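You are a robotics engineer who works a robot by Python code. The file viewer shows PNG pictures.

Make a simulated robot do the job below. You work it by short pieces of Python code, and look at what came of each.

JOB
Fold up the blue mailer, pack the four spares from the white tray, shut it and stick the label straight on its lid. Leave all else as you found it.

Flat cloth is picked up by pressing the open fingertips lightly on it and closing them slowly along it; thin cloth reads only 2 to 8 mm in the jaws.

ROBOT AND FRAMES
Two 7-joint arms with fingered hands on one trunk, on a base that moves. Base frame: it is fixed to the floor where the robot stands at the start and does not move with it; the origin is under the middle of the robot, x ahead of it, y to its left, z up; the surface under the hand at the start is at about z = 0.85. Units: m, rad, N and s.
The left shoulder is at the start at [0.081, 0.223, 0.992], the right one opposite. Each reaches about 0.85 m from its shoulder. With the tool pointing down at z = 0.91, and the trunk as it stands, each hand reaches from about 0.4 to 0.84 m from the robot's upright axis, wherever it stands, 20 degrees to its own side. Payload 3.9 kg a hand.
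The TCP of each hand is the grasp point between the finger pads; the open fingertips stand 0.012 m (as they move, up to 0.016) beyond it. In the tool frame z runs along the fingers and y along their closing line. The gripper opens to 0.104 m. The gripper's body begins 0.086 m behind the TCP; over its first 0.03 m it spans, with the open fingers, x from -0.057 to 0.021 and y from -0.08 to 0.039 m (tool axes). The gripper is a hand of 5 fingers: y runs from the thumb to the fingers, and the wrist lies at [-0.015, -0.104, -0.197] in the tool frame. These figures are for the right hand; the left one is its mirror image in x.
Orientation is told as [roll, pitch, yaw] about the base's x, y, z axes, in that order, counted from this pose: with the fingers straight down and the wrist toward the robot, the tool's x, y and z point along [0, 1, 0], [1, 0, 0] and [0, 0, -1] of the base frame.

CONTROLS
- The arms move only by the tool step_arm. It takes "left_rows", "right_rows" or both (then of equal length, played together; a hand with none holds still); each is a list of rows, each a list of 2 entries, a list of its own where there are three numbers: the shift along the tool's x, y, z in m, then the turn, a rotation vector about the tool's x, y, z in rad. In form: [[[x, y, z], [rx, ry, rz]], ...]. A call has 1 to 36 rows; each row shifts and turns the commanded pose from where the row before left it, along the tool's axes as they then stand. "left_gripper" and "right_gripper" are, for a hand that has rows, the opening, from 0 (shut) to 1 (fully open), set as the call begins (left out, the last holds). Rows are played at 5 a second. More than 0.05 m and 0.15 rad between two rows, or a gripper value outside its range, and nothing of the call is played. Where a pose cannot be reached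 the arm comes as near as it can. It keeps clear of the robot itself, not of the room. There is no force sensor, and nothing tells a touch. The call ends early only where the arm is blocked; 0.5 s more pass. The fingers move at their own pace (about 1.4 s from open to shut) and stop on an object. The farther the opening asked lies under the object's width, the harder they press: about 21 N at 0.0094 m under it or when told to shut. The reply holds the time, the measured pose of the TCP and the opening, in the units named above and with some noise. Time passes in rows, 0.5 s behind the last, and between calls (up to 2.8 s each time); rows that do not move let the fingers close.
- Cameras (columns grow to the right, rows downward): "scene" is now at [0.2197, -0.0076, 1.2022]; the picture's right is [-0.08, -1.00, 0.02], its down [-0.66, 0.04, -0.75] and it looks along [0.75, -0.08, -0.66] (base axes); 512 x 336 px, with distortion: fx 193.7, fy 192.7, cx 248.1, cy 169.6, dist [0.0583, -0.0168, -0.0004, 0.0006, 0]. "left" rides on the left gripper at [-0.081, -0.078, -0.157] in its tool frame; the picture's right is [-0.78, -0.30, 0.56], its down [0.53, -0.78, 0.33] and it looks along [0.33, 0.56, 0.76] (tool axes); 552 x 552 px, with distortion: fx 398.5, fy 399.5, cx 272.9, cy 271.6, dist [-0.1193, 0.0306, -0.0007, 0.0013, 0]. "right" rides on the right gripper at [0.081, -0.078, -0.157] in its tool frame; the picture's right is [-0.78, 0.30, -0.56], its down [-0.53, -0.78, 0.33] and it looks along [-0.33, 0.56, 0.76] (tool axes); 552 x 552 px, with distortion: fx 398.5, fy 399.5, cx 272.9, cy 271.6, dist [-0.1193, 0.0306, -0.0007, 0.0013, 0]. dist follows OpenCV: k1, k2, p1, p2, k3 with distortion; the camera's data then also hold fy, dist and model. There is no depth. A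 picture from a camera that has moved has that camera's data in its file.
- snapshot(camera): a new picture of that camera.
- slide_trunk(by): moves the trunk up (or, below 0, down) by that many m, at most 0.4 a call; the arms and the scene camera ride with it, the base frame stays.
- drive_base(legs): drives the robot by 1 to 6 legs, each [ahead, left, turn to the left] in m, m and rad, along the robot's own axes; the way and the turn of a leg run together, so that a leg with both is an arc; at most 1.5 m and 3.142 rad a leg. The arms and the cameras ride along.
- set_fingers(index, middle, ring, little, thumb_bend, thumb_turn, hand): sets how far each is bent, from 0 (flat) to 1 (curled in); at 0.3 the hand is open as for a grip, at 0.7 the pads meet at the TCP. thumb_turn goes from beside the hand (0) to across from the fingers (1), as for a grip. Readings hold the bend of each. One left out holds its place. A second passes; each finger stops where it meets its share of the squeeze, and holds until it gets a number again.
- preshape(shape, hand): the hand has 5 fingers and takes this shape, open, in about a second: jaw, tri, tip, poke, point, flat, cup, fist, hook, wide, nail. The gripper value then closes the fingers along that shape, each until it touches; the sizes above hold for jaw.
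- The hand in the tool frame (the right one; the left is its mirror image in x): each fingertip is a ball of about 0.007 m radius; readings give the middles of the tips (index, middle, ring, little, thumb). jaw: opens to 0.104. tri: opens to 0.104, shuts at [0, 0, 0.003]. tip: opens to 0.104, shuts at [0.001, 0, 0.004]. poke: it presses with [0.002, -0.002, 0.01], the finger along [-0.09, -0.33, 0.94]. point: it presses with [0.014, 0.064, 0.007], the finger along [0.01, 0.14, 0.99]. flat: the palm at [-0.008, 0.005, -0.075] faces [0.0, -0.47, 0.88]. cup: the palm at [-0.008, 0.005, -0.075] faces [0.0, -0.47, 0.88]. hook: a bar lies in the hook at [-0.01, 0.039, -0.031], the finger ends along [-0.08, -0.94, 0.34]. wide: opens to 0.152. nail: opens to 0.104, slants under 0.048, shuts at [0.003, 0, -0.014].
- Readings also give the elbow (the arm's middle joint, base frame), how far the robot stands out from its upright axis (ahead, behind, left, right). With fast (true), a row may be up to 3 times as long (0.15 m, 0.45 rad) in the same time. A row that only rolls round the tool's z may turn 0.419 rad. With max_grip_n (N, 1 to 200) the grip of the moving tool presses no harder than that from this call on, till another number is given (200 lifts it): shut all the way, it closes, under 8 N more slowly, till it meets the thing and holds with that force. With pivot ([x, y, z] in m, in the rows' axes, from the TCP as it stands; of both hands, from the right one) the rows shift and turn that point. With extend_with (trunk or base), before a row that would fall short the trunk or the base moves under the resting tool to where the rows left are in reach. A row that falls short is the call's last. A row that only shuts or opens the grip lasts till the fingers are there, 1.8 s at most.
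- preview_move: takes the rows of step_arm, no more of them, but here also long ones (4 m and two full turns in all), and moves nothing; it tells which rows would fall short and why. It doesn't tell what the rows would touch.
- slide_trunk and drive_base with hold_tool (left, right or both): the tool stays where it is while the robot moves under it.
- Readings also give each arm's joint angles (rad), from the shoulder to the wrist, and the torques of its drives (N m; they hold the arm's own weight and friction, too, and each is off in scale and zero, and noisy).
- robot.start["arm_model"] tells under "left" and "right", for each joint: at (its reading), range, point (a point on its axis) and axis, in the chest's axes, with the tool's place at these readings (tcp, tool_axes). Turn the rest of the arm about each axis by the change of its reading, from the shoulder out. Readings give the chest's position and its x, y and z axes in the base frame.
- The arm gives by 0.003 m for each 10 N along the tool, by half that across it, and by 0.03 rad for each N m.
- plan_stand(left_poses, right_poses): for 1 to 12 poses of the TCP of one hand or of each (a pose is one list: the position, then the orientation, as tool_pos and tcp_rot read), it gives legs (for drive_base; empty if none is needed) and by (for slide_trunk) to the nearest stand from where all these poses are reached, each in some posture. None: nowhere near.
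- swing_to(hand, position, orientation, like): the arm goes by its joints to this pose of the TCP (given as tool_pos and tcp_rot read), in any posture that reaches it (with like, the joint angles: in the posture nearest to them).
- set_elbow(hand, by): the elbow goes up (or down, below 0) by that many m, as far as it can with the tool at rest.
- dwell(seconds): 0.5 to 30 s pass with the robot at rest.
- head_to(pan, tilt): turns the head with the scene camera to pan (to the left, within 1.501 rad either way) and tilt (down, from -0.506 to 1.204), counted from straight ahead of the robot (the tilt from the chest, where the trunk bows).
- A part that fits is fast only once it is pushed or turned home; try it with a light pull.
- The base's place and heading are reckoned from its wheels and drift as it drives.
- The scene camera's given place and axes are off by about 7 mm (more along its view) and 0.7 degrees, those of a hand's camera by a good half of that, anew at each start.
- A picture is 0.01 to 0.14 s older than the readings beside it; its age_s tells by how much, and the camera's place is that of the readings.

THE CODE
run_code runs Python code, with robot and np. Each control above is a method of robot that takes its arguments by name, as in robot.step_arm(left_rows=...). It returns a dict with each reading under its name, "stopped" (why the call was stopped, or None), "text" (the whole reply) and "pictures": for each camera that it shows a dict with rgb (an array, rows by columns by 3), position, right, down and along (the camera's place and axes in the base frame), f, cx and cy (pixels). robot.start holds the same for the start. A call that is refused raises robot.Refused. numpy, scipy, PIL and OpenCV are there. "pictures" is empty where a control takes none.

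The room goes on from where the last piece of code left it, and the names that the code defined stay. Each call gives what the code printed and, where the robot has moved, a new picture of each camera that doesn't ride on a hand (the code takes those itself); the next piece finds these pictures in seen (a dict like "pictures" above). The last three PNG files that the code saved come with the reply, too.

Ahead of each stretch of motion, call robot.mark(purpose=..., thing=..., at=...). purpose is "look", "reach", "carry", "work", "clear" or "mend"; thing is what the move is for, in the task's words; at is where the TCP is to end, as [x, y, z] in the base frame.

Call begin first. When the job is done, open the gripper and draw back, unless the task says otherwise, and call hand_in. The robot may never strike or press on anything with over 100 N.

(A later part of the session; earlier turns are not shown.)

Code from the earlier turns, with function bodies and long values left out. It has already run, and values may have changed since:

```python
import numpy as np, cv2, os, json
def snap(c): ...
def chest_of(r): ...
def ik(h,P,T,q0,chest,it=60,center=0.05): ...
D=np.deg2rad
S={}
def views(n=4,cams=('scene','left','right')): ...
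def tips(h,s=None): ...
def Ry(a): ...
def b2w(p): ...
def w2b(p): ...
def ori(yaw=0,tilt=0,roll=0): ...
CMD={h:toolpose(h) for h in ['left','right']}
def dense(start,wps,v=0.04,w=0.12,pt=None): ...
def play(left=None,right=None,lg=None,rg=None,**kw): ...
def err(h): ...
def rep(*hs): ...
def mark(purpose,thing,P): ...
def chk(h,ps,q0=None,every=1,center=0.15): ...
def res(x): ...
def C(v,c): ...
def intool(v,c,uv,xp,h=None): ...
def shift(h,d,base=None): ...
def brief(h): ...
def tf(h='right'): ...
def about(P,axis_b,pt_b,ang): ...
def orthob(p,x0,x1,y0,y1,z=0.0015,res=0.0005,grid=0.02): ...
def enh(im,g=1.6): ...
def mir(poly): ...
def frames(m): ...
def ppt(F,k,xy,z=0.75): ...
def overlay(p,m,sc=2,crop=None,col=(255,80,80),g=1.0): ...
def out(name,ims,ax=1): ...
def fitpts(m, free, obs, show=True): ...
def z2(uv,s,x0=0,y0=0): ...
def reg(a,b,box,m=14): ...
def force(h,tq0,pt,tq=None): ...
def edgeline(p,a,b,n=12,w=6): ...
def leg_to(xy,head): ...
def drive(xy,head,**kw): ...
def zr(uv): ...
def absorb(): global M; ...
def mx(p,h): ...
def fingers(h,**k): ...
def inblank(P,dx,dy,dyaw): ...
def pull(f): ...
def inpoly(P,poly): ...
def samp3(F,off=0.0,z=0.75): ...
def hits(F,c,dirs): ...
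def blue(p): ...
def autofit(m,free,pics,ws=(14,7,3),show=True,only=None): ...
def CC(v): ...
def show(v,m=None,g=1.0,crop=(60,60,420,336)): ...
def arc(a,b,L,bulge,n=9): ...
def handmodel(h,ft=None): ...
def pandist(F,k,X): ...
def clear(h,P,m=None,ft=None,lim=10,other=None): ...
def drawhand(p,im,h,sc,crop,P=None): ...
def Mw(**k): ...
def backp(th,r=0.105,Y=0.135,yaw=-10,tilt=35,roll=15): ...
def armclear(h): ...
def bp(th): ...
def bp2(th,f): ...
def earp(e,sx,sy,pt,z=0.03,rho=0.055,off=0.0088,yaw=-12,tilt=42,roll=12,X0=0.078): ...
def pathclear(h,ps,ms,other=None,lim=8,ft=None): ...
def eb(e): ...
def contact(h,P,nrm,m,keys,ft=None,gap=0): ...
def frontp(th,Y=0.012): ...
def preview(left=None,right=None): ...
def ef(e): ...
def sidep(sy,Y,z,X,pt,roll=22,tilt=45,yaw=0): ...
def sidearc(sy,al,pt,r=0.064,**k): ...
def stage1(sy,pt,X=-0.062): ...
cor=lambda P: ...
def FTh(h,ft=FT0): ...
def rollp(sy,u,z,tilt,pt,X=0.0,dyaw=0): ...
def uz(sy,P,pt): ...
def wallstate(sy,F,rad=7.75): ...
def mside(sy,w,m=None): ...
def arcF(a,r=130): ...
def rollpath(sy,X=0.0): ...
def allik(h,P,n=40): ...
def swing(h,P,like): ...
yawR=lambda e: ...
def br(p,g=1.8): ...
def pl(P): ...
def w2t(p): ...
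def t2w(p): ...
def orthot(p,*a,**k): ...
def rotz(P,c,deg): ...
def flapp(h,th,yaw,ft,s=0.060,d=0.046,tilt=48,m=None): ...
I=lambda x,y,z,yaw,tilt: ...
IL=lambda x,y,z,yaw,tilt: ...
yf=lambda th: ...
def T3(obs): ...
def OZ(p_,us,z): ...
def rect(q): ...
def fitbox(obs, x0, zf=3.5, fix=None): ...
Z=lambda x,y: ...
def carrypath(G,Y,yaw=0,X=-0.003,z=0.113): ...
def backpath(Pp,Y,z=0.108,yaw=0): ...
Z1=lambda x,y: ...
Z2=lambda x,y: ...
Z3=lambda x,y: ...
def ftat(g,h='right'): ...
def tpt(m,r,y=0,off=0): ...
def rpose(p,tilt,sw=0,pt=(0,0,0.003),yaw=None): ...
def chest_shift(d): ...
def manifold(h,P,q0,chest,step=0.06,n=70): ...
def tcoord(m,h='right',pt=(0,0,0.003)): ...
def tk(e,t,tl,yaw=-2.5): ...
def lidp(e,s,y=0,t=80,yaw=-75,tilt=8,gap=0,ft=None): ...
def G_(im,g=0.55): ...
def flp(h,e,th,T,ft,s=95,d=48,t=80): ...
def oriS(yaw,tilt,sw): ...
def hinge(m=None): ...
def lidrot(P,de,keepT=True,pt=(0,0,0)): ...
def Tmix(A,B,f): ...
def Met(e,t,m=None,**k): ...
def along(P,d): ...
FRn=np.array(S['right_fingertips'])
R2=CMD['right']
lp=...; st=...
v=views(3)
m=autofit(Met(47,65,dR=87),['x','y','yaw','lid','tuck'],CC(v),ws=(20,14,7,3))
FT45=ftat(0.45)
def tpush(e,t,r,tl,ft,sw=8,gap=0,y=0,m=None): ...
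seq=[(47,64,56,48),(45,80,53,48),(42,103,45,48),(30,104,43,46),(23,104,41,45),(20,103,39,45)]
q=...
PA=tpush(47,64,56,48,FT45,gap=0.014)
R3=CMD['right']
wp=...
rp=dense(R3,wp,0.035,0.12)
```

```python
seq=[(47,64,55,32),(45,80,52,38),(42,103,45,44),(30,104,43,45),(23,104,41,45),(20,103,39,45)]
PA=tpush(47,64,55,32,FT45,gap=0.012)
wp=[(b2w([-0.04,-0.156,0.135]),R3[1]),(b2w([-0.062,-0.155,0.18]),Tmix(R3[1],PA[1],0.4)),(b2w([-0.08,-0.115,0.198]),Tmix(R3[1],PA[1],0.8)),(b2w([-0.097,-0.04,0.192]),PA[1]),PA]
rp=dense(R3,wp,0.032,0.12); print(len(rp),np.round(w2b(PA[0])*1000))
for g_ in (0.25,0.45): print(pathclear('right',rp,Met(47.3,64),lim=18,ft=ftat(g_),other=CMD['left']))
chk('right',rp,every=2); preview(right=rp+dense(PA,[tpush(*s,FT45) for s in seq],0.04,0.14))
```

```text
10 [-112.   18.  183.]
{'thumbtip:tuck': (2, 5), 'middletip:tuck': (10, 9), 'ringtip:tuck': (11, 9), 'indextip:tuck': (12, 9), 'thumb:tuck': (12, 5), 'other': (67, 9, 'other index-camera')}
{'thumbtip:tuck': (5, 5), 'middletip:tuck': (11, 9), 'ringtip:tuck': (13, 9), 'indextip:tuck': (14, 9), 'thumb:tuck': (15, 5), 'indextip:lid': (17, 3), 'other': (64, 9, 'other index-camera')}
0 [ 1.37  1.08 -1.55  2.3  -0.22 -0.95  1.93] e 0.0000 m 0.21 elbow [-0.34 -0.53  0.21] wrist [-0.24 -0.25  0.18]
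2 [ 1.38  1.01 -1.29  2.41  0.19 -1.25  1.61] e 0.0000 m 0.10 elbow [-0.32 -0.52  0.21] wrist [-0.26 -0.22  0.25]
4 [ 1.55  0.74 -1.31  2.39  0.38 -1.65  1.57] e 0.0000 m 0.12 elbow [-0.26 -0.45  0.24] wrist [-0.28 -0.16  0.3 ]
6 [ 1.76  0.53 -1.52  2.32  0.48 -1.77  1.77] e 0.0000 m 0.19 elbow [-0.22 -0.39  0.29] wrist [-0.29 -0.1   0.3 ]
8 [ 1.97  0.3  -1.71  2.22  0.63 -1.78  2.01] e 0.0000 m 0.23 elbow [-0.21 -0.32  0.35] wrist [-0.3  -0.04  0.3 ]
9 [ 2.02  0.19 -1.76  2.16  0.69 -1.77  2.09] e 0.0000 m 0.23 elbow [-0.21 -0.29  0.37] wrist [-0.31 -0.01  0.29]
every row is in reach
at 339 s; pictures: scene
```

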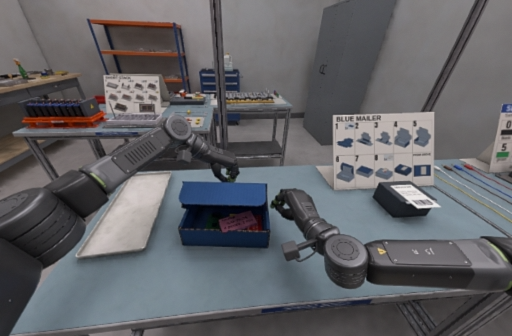

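```python
wp[1]=(b2w([-0.062,-0.158,0.19]),wp[1][1]); wp[2]=(b2w([-0.082,-0.118,0.213]),wp[2][1]); wp[3]=(b2w([-0.1,-0.04,0.203]),PA[1])
rp=dense(R3,wp,0.032,0.12)
print(pathclear('right',rp,Met(47.3,64),lim=18,ft=ftat(0.45),other=CMD['left']))
mark('reach','tuck flap of the lid',PA)
play(right=rp,rg=0.45)
rep()
v=views(3)
m=autofit(Met(47.3,64),['x','y','yaw','lid','tuck'],CC(v),ws=(14,7,3)); show(v,m); print(180-m['B']-m['lid'])
```

```text
{'middletip:tuck': (11, 9), 'ringtip:tuck': (13, 9), 'indextip:tuck': (14, 9), 'thumbtip:tuck': (15, 5), 'other': (64, 9, 'other index-camera')}
left err [ 0.1 -3.   1.7] [-0.18 -0.1  -0.05] tcp [ 55.7  -2.2 127.1] w 0.0 bend [0.71, 0.72, 0.71, 0.71, 0.74, 1.0]
   tips [[49.5, -5.9, 123.1], [67.9, -1.9, 124.1], [82.7, 0.3, 127.4], [98.0, 3.9, 139.5], [56.4, -2.3, 127.4]]
   q [1.635, 0.258, -1.325, 0.873, 1.979, -1.197, -0.88] tq [14.23, 0.43, 5.53, 1.95, 0.67, -0.06, 0.09]
right err [-0.2  1.6  1.1] [0.07 0.02 0.08] tcp [-112.2   19.2  184.6] w 0.0468 bend [0.52, 0.52, 0.52, 0.52, 0.51, 1.0]
   tips [[-85.2, 23.9, 198.6], [-84.0, 6.0, 195.9], [-86.1, -9.5, 197.6], [-91.1, -26.8, 207.0], [-136.7, 21.3, 164.9]]
   q [1.957, 0.199, -1.709, 2.175, 0.646, -1.822, 2.049] tq [12.56, 0.4, 6.44, -1.98, -1.29, -0.44, -0.42]
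{'x': -3.3, 'y': -1.1, 'yaw': -3.7, 'lid': 41.1, 'tuck': 59.3} n [137, 241, 159] med 0.7
49.91372152241209
at 341 s; pictures: scene, a.png, b.png
```

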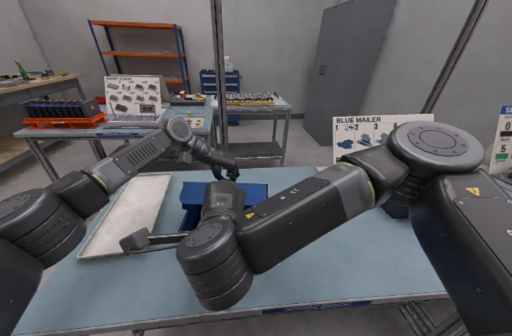

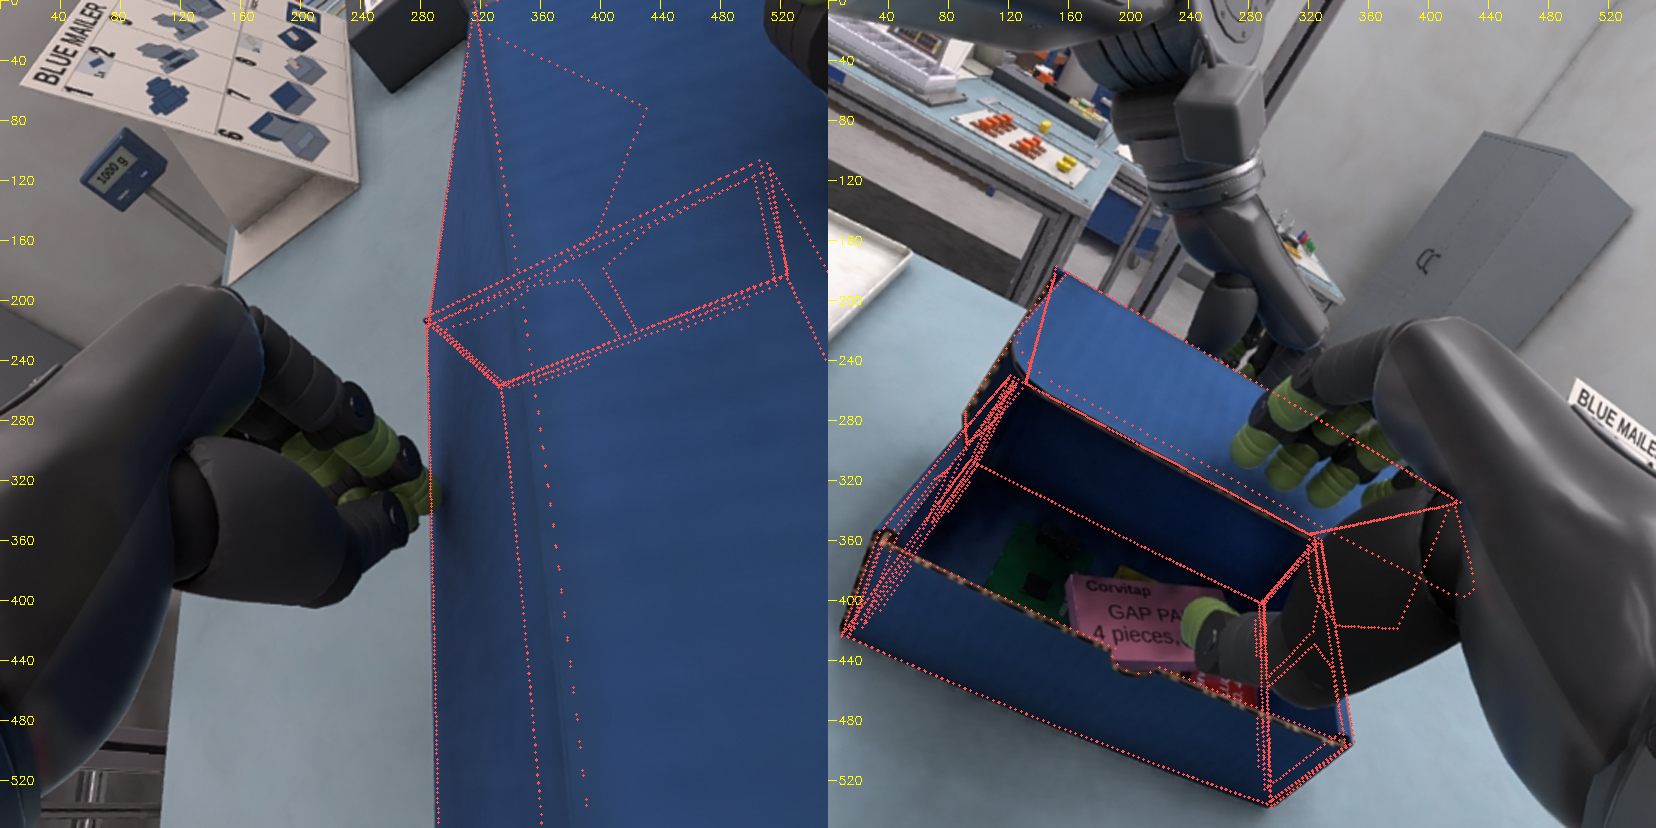

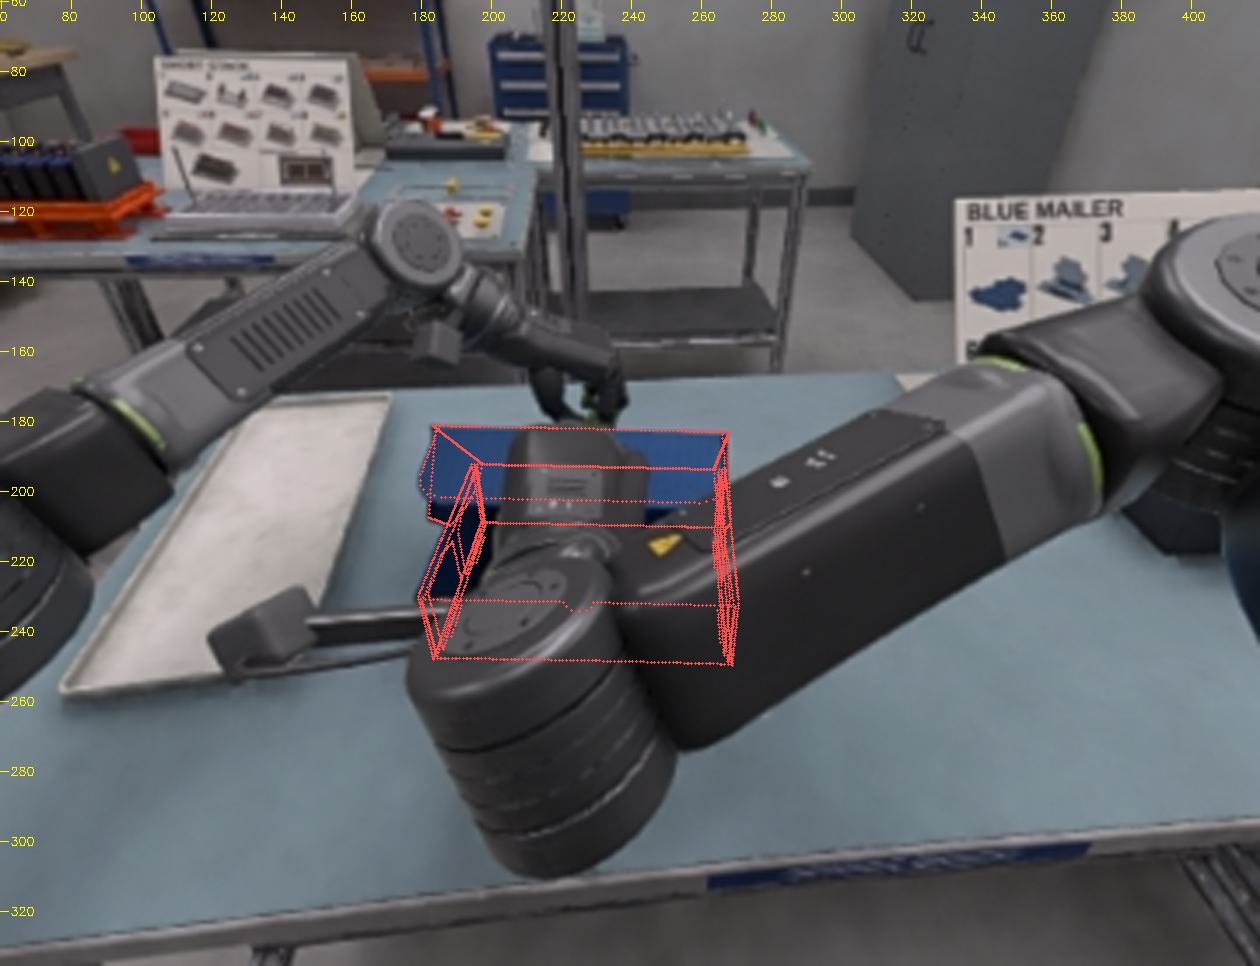

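```python
M=Mw(x=-2.5,y=-0.9,yaw=-4.0)
FRn=np.array(S['right_fingertips']); FLn=np.array(S['left_fingertips'])
seq=[(49,65,56,32,57),(48,72,55,34,56),(46.5,79,53.5,36,55),(45,86,52,38,54),(43,92,50,40,52.5),(41,98,48,42,51),(38.5,102,46.5,44,49.5),(36,105,45,45,48),(33,106.5,44,45,47)]
rp=[tpush(e,t,r,tl,FRn) for e,t,r,tl,s in seq]; lp=[lidp(e-2.5,s,yaw=-78)[0] for e,t,r,tl,s in seq]
print(np.round(w2b(CMD['left'][0])*1000,1),[np.round(w2b(P[0])*1000,1) for P in lp]); print([np.round(w2b(P[0])*1000,1) for P in rp])
mark('work','tuck flap of the lid',rp[-1])
play(left=lp,right=rp)
rep()
v=views(3)
m=autofit(Met(33,103),['x','y','yaw','lid','tuck'],CC(v),ws=(20,14,7,3)); show(v,m); print(180-m['B']-m['lid'])
```

```text
[ 55.5   0.8 125.4] [array([ 50. ,  -0.4, 126.7]), array([ 49.9,  -0.4, 125.4]), array([ 49.5,  -0.4, 123.8]), array([ 49.1,  -0.3, 122.2]), array([ 48.8,  -0.3, 120. ]), array([ 48.7,  -0.3, 117.8]), array([ 48.3,  -0.3, 115.3]), array([ 48.1,  -0.3, 112.9]), array([ 47.3,  -0.2, 110.4])]
[array([-106.8,   17.5,  173. ]), array([-105.7,   17.4,  163. ]), array([-104. ,   17.3,  152.4]), array([-101.3,   17.1,  142.6]), array([-98.8,  17. , 133.5]), array([-95.8,  16.7, 125.3]), array([-94.5,  16.7, 117.2]), array([-93.9,  16.6, 110.4]), array([-95. ,  16.7, 103. ])]
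left err [ 1.2 -3.2  3.7] [-0.23 -0.11 -0.05] tcp [ 48.5  -3.4 114.1] w 0.0 bend [0.71, 0.72, 0.71, 0.71, 0.74, 1.0]
   tips [[42.3, -7.2, 110.1], [60.7, -3.1, 111.1], [75.6, -0.9, 114.4], [90.9, 2.6, 126.5], [50.5, -2.7, 114.5]]
   q [1.616, 0.288, -1.325, 0.942, 1.963, -1.171, -0.85] tq [12.22, -0.2, 4.59, 1.3, 0.1, -0.15, -0.05]
right err [-2.2  2.3  2.2] [-0.12 -0.26  0.09] tcp [-97.2  19.  105.2] w 0.0466 bend [0.52, 0.52, 0.52, 0.52, 0.51, 1.0]
   tips [[-74.1, 24.1, 125.0], [-73.0, 6.9, 122.9], [-74.7, -9.3, 124.4], [-81.6, -26.4, 132.7], [-116.5, 20.6, 80.4]]
   q [1.833, 0.087, -2.044, 2.142, 0.241, -1.923, 2.238] tq [12.16, 1.44, 5.76, -2.31, -1.06, -0.52, -0.38]
{'x': -6.0, 'y': 0.0, 'yaw': -4.2, 'lid': 57.6, 'tuck': 107.5} n [151, 187, 423] med 0.47
33.37999620496372
at 343 s; pictures: scene, a.png, b.png
```

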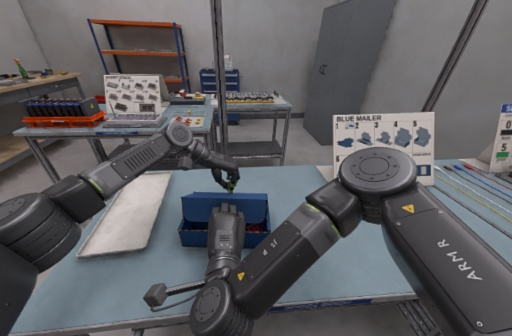

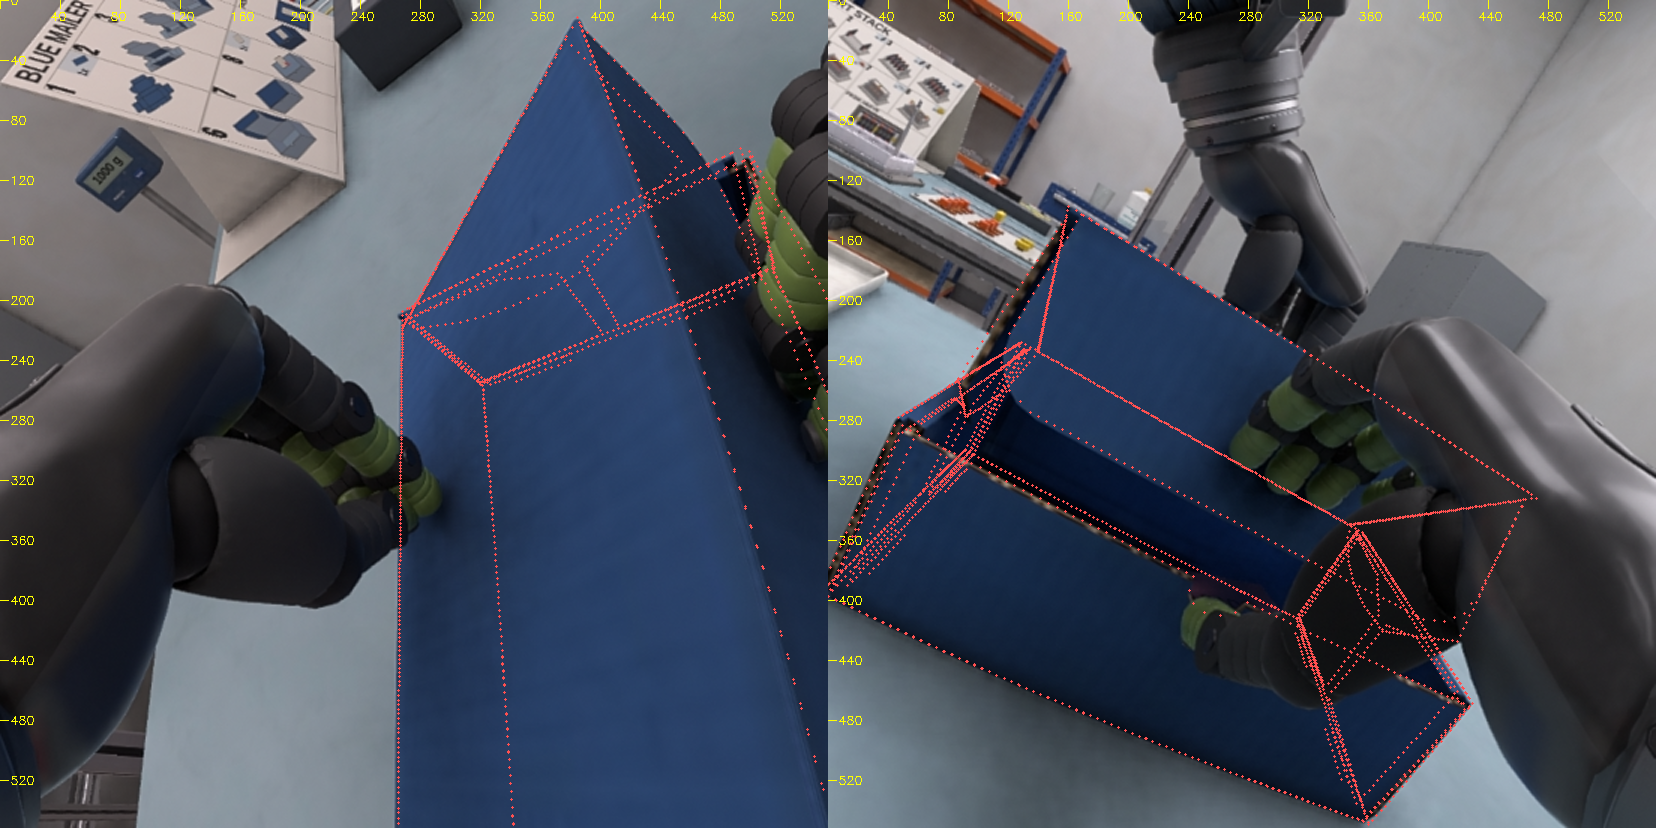

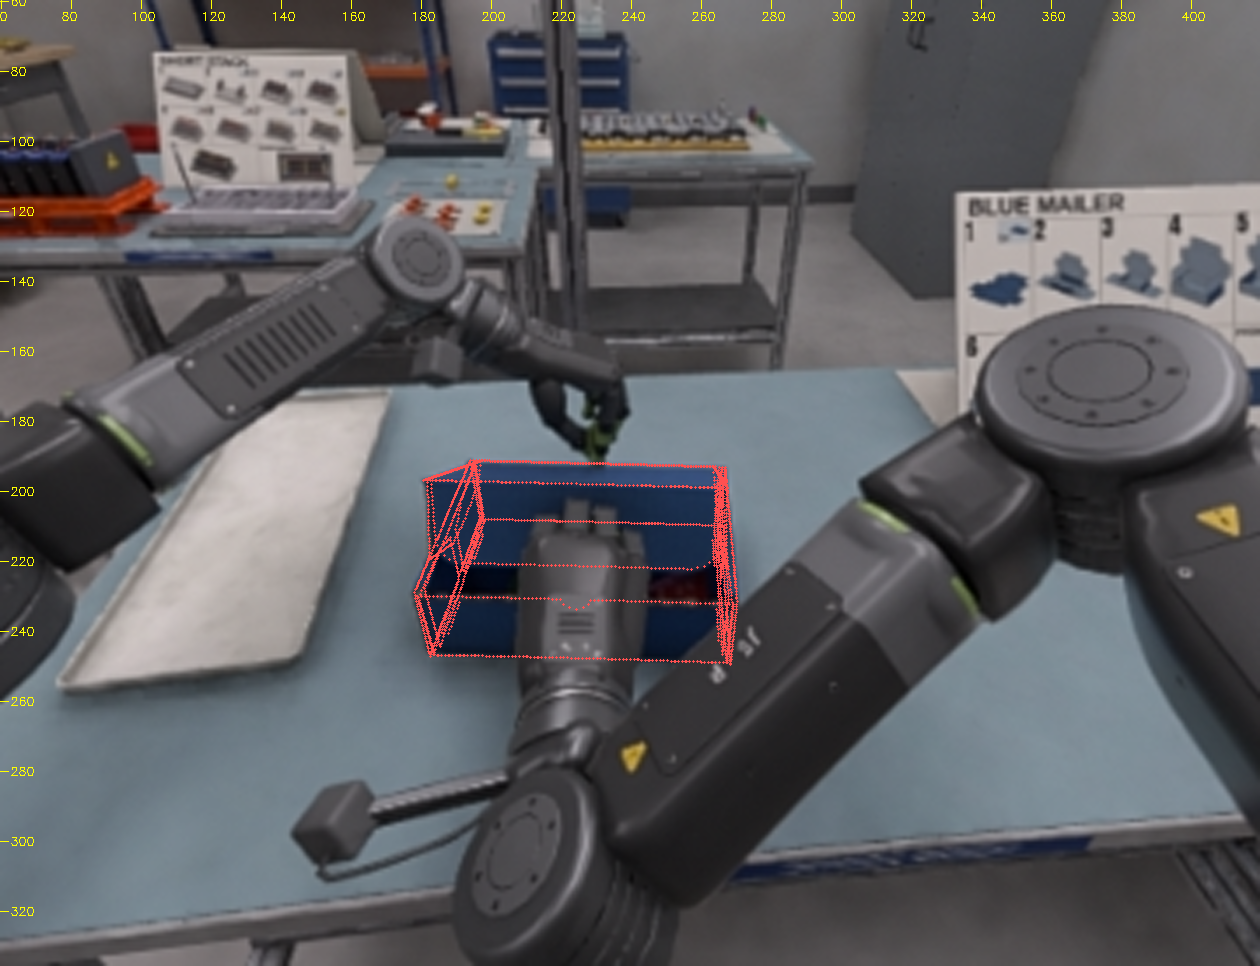

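```python
M=Mw(x=-5.8,y=-0.3,yaw=-4.15)
F=frames(Met(33.4,107.5)); tt=w2b(tips('right'))*1000; print(np.round((tt-F['tuck'][1])@F['tuck'][0]-[310,0,0],1))
L0=CMD['left']
seq=[(30.5,108.5,41,45),(27.5,106.5,40.5,45),(25,106,40,45),(22.5,105.5,39.5,45),(20.5,104.5,39,45)]
rp=[tpush(e,t,r,tl,FRn) for e,t,r,tl in seq]; lp=[lidrot(L0,33.4-e,pt=FLn[0]) for e,t,r,tl in seq]
print(np.round(w2b(CMD['left'][0])*1000,1),[np.round(w2b(P[0])*1000,1) for P in lp]); print(np.round(w2b(CMD['right'][0])*1000,1),[np.round(w2b(P[0])*1000,1) for P in rp])
print(clear('right',rp[-1],Met(20.5,101),lim=14))
mark('work','lid of the mailer',rp[-1])
play(left=lp,right=rp)
rep()
v=views(3)
m=autofit(Met(20.5,101),['x','y','yaw','lid','tuck'],CC(v),ws=(20,14,7,3)); show(v,m); print(180-m['B']-m['lid'])
out('c.png',cv2.resize(G_(v['right']['rgb'][120:480,0:400],0.6),None,fx=3,fy=3,interpolation=cv2.INTER_CUBIC))
```

```text
[[ 41.4  19.4 -10.1]
 [ 42.7   2.3  -7.2]
 [ 41.4 -14.   -8.1]
 [ 35.  -31.6 -15.9]
 [ 95.8  12.8 -38.3]]
[ 47.3  -0.2 110.4] [array([ 4.590e+01, -1.000e-01,  1.087e+02]), array([ 44.4,  -0. , 106.8]), array([4.330e+01, 1.000e-01, 1.052e+02]), array([ 42.3,   0.2, 103.5]), array([ 41.5,   0.2, 102.1])]
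[-95.   16.7 103. ] [array([-98. ,  17.5,  98.8]), array([-101.1,   17.7,   92. ]), array([-102.7,   17.9,   86. ]), array([-104. ,   18. ,   79.9]), array([-105.2,   18. ,   75.2])]
{'middletip:tuck': -2, 'ringtip:tuck': -1, 'indextip:tuck': 1, 'middle:tuck': 2, 'ring:tuck': 3, 'index:tuck': 4, 'littletip:tuck': 6, 'little:tuck': 12, 'ringtip:F': 13, 'indextip:F': 13}
left err [ 1.1 -2.   4.5] [-0.24 -0.34  0.09] tcp [ 42.6  -1.8 106.6] w 0.0 bend [0.71, 0.71, 0.71, 0.71, 0.74, 1.0]
   tips [[36.5, -5.5, 102.6], [54.9, -1.5, 103.7], [69.7, 0.8, 107.0], [84.9, 4.4, 119.2], [44.6, -1.1, 107.0]]
   q [1.599, 0.312, -1.326, 0.998, 1.95, -1.147, -0.829] tq [11.93, 0.63, 3.89, 2.45, 0.27, -0.4, 0.14]
right err [-1.6  1.5  0.4] [-0.07 -0.09  0.11] tcp [-106.8   19.6   75.6] w 0.0474 bend [0.52, 0.52, 0.52, 0.52, 0.51, 1.0]
   tips [[-83.7, 24.7, 95.3], [-82.1, 7.5, 93.9], [-84.3, -8.8, 94.7], [-91.3, -25.9, 103.0], [-126.2, 21.2, 50.8]]
   q [1.761, 0.056, -2.087, 2.128, 0.19, -1.967, 2.267] tq [13.33, 0.09, 5.9, -1.96, -1.41, -0.75, -0.4]
{'x': -5.7, 'y': 0.5, 'yaw': -4.3, 'lid': 68.7, 'tuck': 103.9} n [131, 174, 438] med 0.37
22.2947911113516
at 345 s; pictures: scene, a.png, b.png, c.png
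```

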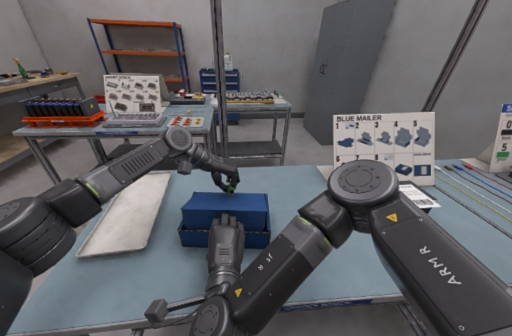

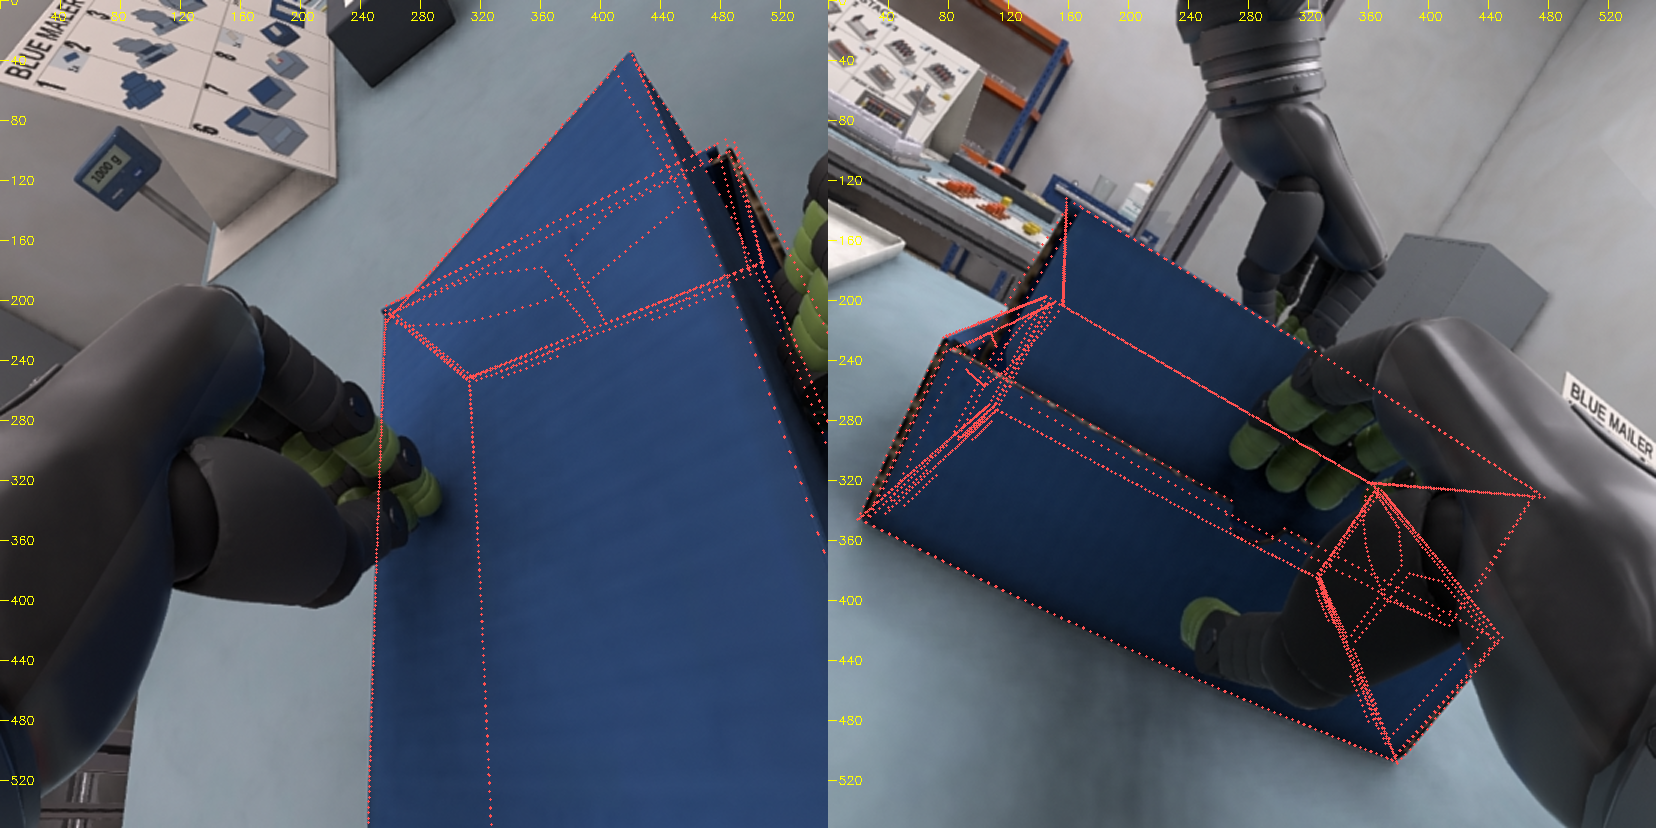

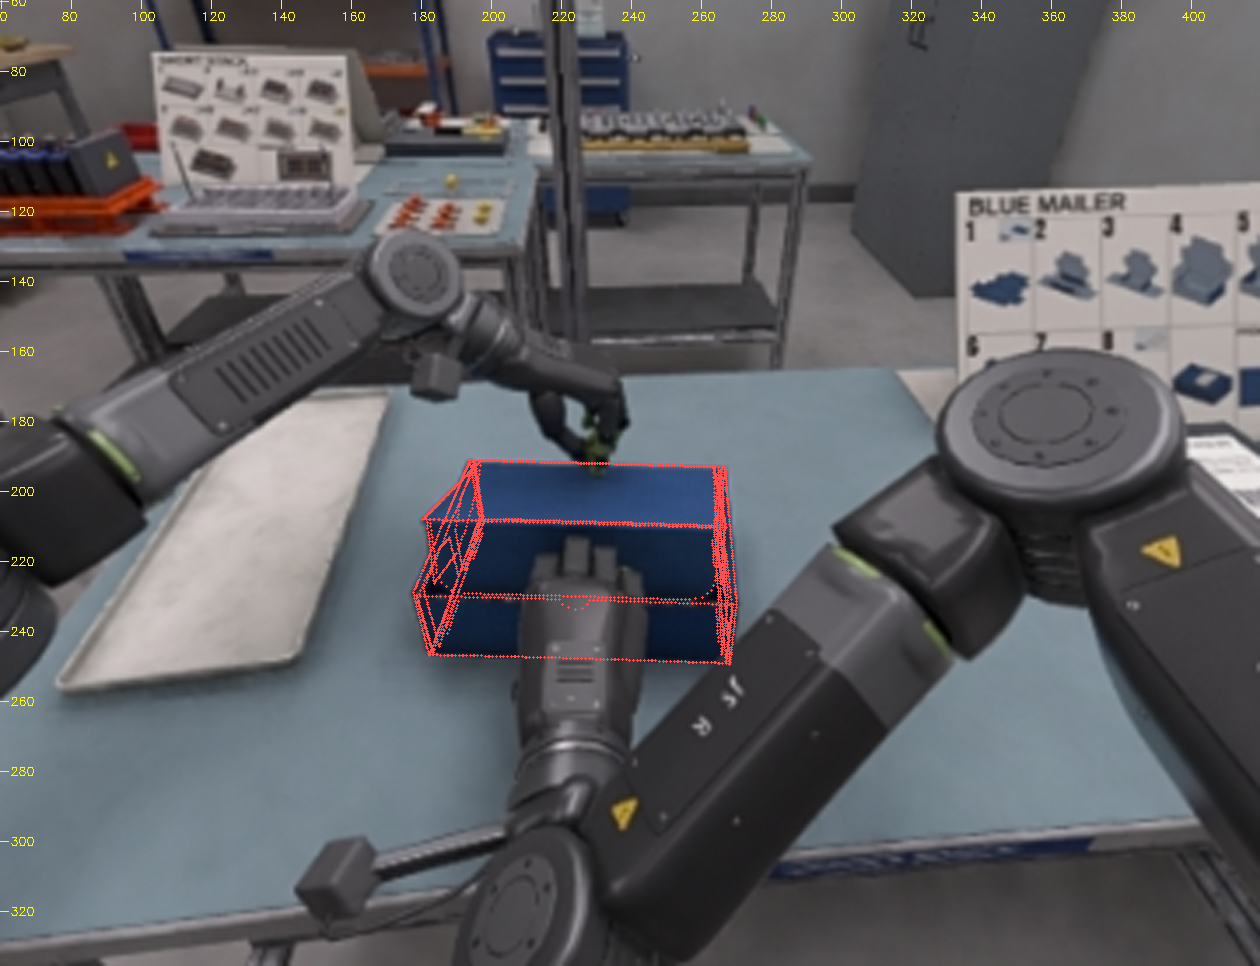

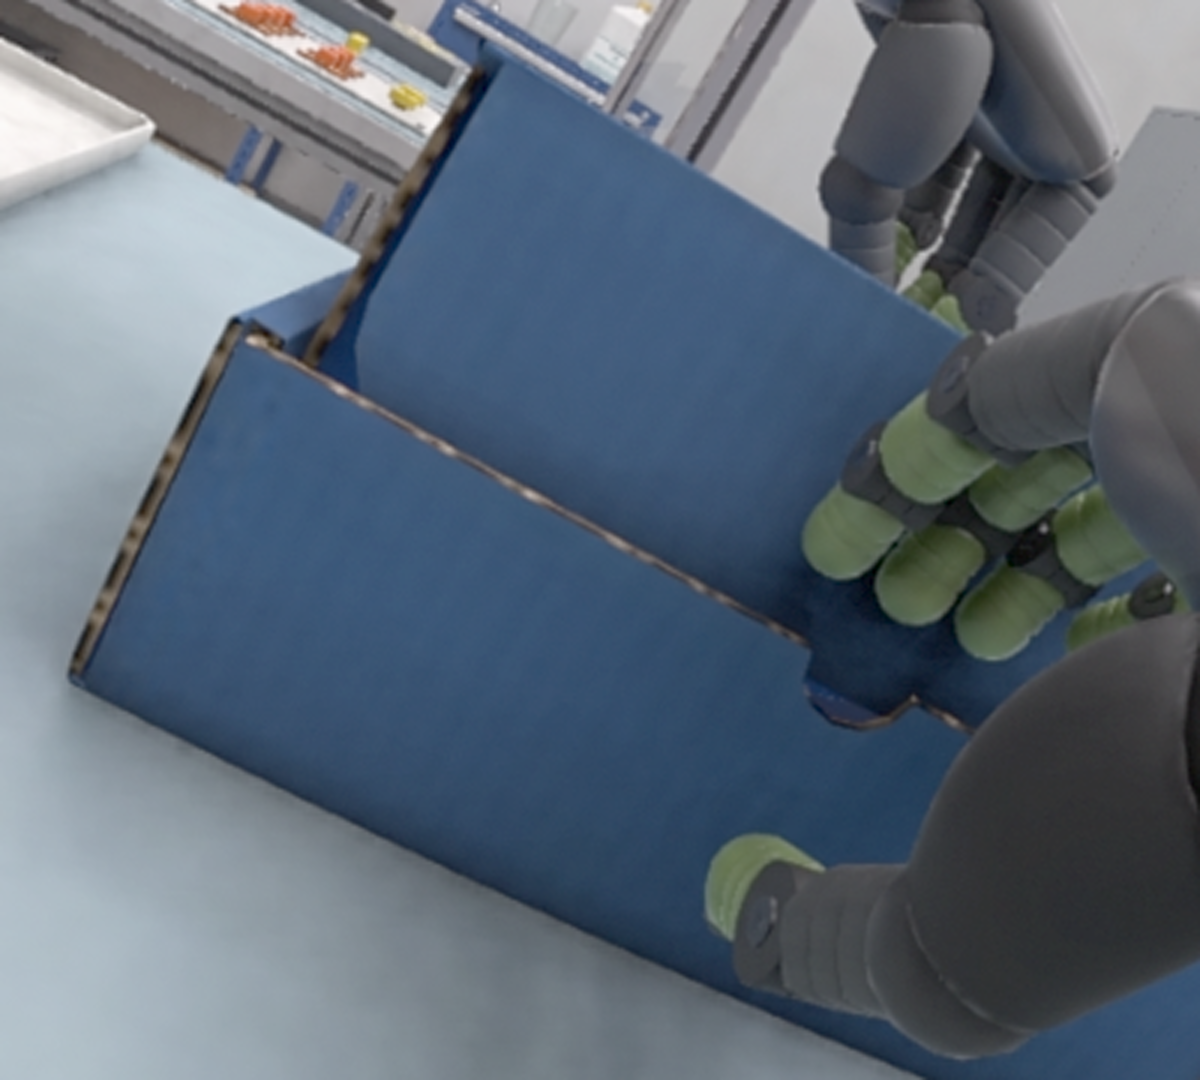

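```python
M=Mw(x=-5.7,y=0.2,yaw=-4.25)
def lpush(e,s,tl,ft,sw=8,gap=0,y=0):
    mm=Met(e,90); F=frames(mm); c=ppt(F,'lid',[155.5+s,y],0)[0]; n=-F['lid'][0][:,2]
    T=ori(mm['yaw'],tl,0)@Ry(D(sw)); P=(b2w(c+n*0.006)-T@ft[1],T); P,d=contact('right',P,n,mm,['lid'],ft); return shift('right',n*gap,P)
L0=CMD['left']; R1=tpush(18.5,103,39,45,FRn)
PT=lpush(19,137,14,FRn,gap=0.008)
rp=[R1,R1,shift('right',[-0.007,0,0.002],R1),shift('right',[-0.015,0,0.008],R1)]
wp=[(shift('right',[-0.016,0,0.04],R1)[0],Tmix(R1[1],PT[1],0.3)),(shift('right',[-0.022,0,0.012],PT)[0],Tmix(R1[1],PT[1],0.75)),shift('right',[-0.002,0,0.004],PT),PT]
rp+=dense(rp[-1],wp,0.025,0.12)
lp=[lidrot(L0,3.5,pt=FLn[0])]
print(len(rp),[np.round(w2b(P[0])*1000).tolist() for P in rp])
print(pathclear('right',rp[3:],Met(19,94),lim=14,other=lp[0]))
print(clear('right',lpush(-2,137,14,FRn),Met(-2,84),lim=25,other=lp[0]))
chk('right',rp,every=3); preview(left=lp,right=rp)
```

```text
12 [[-107.0, 19.0, 70.0], [-107.0, 19.0, 70.0], [-114.0, 19.0, 72.0], [-122.0, 19.0, 78.0], [-122.0, 19.0, 94.0], [-123.0, 19.0, 110.0], [-116.0, 18.0, 122.0], [-109.0, 17.0, 134.0], [-102.0, 17.0, 145.0], [-92.0, 17.0, 141.0], [-82.0, 17.0, 137.0], [-80.0, 17.0, 133.0]]
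{'middletip:lid': (9, 8), 'middletip:tuck': (10, 0), 'ringtip:lid': (10, 8), 'indextip:lid': (11, 8), 'ringtip:tuck': (12, 0), 'indextip:tuck': (14, 0), 'other': (43, 7, 'other palm-camera')}
{'middletip:lid': 1, 'ringtip:lid': 2, 'indextip:lid': 3, 'middle:lid': 11, 'ring:lid': 12, 'littletip:lid': 12, 'middletip:tuck': 12, 'indextip:tuck': 12, 'index:lid': 13, 'ringtip:tuck': 13, 'indextip:F': 19, 'littletip:tuck': 19, 'ringtip:F': 20, 'middle:tuck': 21, 'middletip:F': 22, 'little:lid': 22, 'index:tuck': 22, 'ring:tuck': 22, 'littletip:F': 23, 'other index-thumb': 70}
0 [ 1.45  0.18 -1.85  2.11 -0.14 -1.97  1.89] e 0.0000 m 0.04 elbow [-0.2  -0.28  0.18] wrist [-0.32 -0.01  0.13]
3 [ 0.55  0.07 -1.11  2.15 -0.82 -1.55  1.  ] e 0.0000 m 0.36 elbow [-0.37 -0.26 -0.03] wrist [-0.33 -0.01  0.14]
6 [ 0.58 -0.19 -0.84  2.17 -0.63 -1.73  0.65] e 0.0000 m 0.21 elbow [-0.36 -0.17 -0.01] wrist [-0.31 -0.01  0.23]
9 [ 0.84 -0.2  -0.71  2.04 -0.31 -1.97  0.71] e 0.0000 m 0.03 elbow [-0.3  -0.17  0.04] wrist [-0.25 -0.01  0.29]
11 [ 0.98 -0.07 -0.77  1.97 -0.06 -2.    0.91] e 0.0000 m 0.01 elbow [-0.26 -0.21  0.07] wrist [-0.23 -0.01  0.3 ]
every row is in reach
at 345 s; pictures: scene
```

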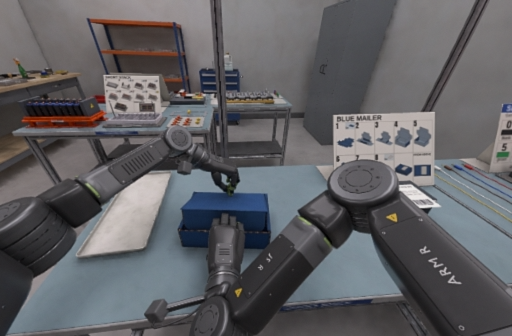

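```python
mark('work','lid of the mailer',PT)
play(left=lp,right=rp[:5])
p=snap('right'); rep()
out('c.png',cv2.resize(G_(p['rgb'][120:520,0:400],0.6),None,fx=2.6,fy=2.6,interpolation=cv2.INTER_CUBIC))
v=views(2)
m=autofit(Met(19,94),['x','y','yaw','lid','tuck','F'],CC(v),ws=(14,7,3)); show(v,m); print(180-m['B']-m['lid'])
```

```text
left err [ 1.  -2.2  3.8] [-0.25 -0.29  0.09] tcp [ 41.3  -1.9 103.5] w 0.0 bend [0.71, 0.71, 0.71, 0.71, 0.74, 1.0]
   tips [[35.2, -5.7, 99.5], [53.6, -1.6, 100.5], [68.4, 0.6, 103.9], [83.6, 4.2, 116.0], [43.5, -2.1, 103.6]]
   q [1.595, 0.318, -1.346, 1.002, 1.963, -1.133, -0.834] tq [10.72, 0.39, 3.37, 1.8, 0.2, -0.54, 0.03]
right err [-0.5 -0.6  1.7] [-0.24  0.15  0.29] tcp [-122.6   18.3   95.7] w 0.0474 bend [0.52, 0.52, 0.52, 0.52, 0.51, 1.0]
   tips [[-97.9, 23.3, 113.4], [-96.3, 6.2, 111.8], [-98.5, -10.1, 112.8], [-104.7, -27.2, 121.6], [-144.0, 20.0, 72.7]]
   q [1.812, 0.072, -2.007, 2.192, 0.325, -1.957, 2.258] tq [12.39, 1.25, 5.62, -0.72, -1.22, -0.69, -0.34]
{'x': -6.2, 'y': -0.0, 'yaw': -4.3, 'lid': 71.9, 'tuck': 98.4, 'F': 91.1} n [149, 192, 385] med 0.56
19.1021441033771
at 347 s; pictures: scene, c.png, a.png, b.png
```

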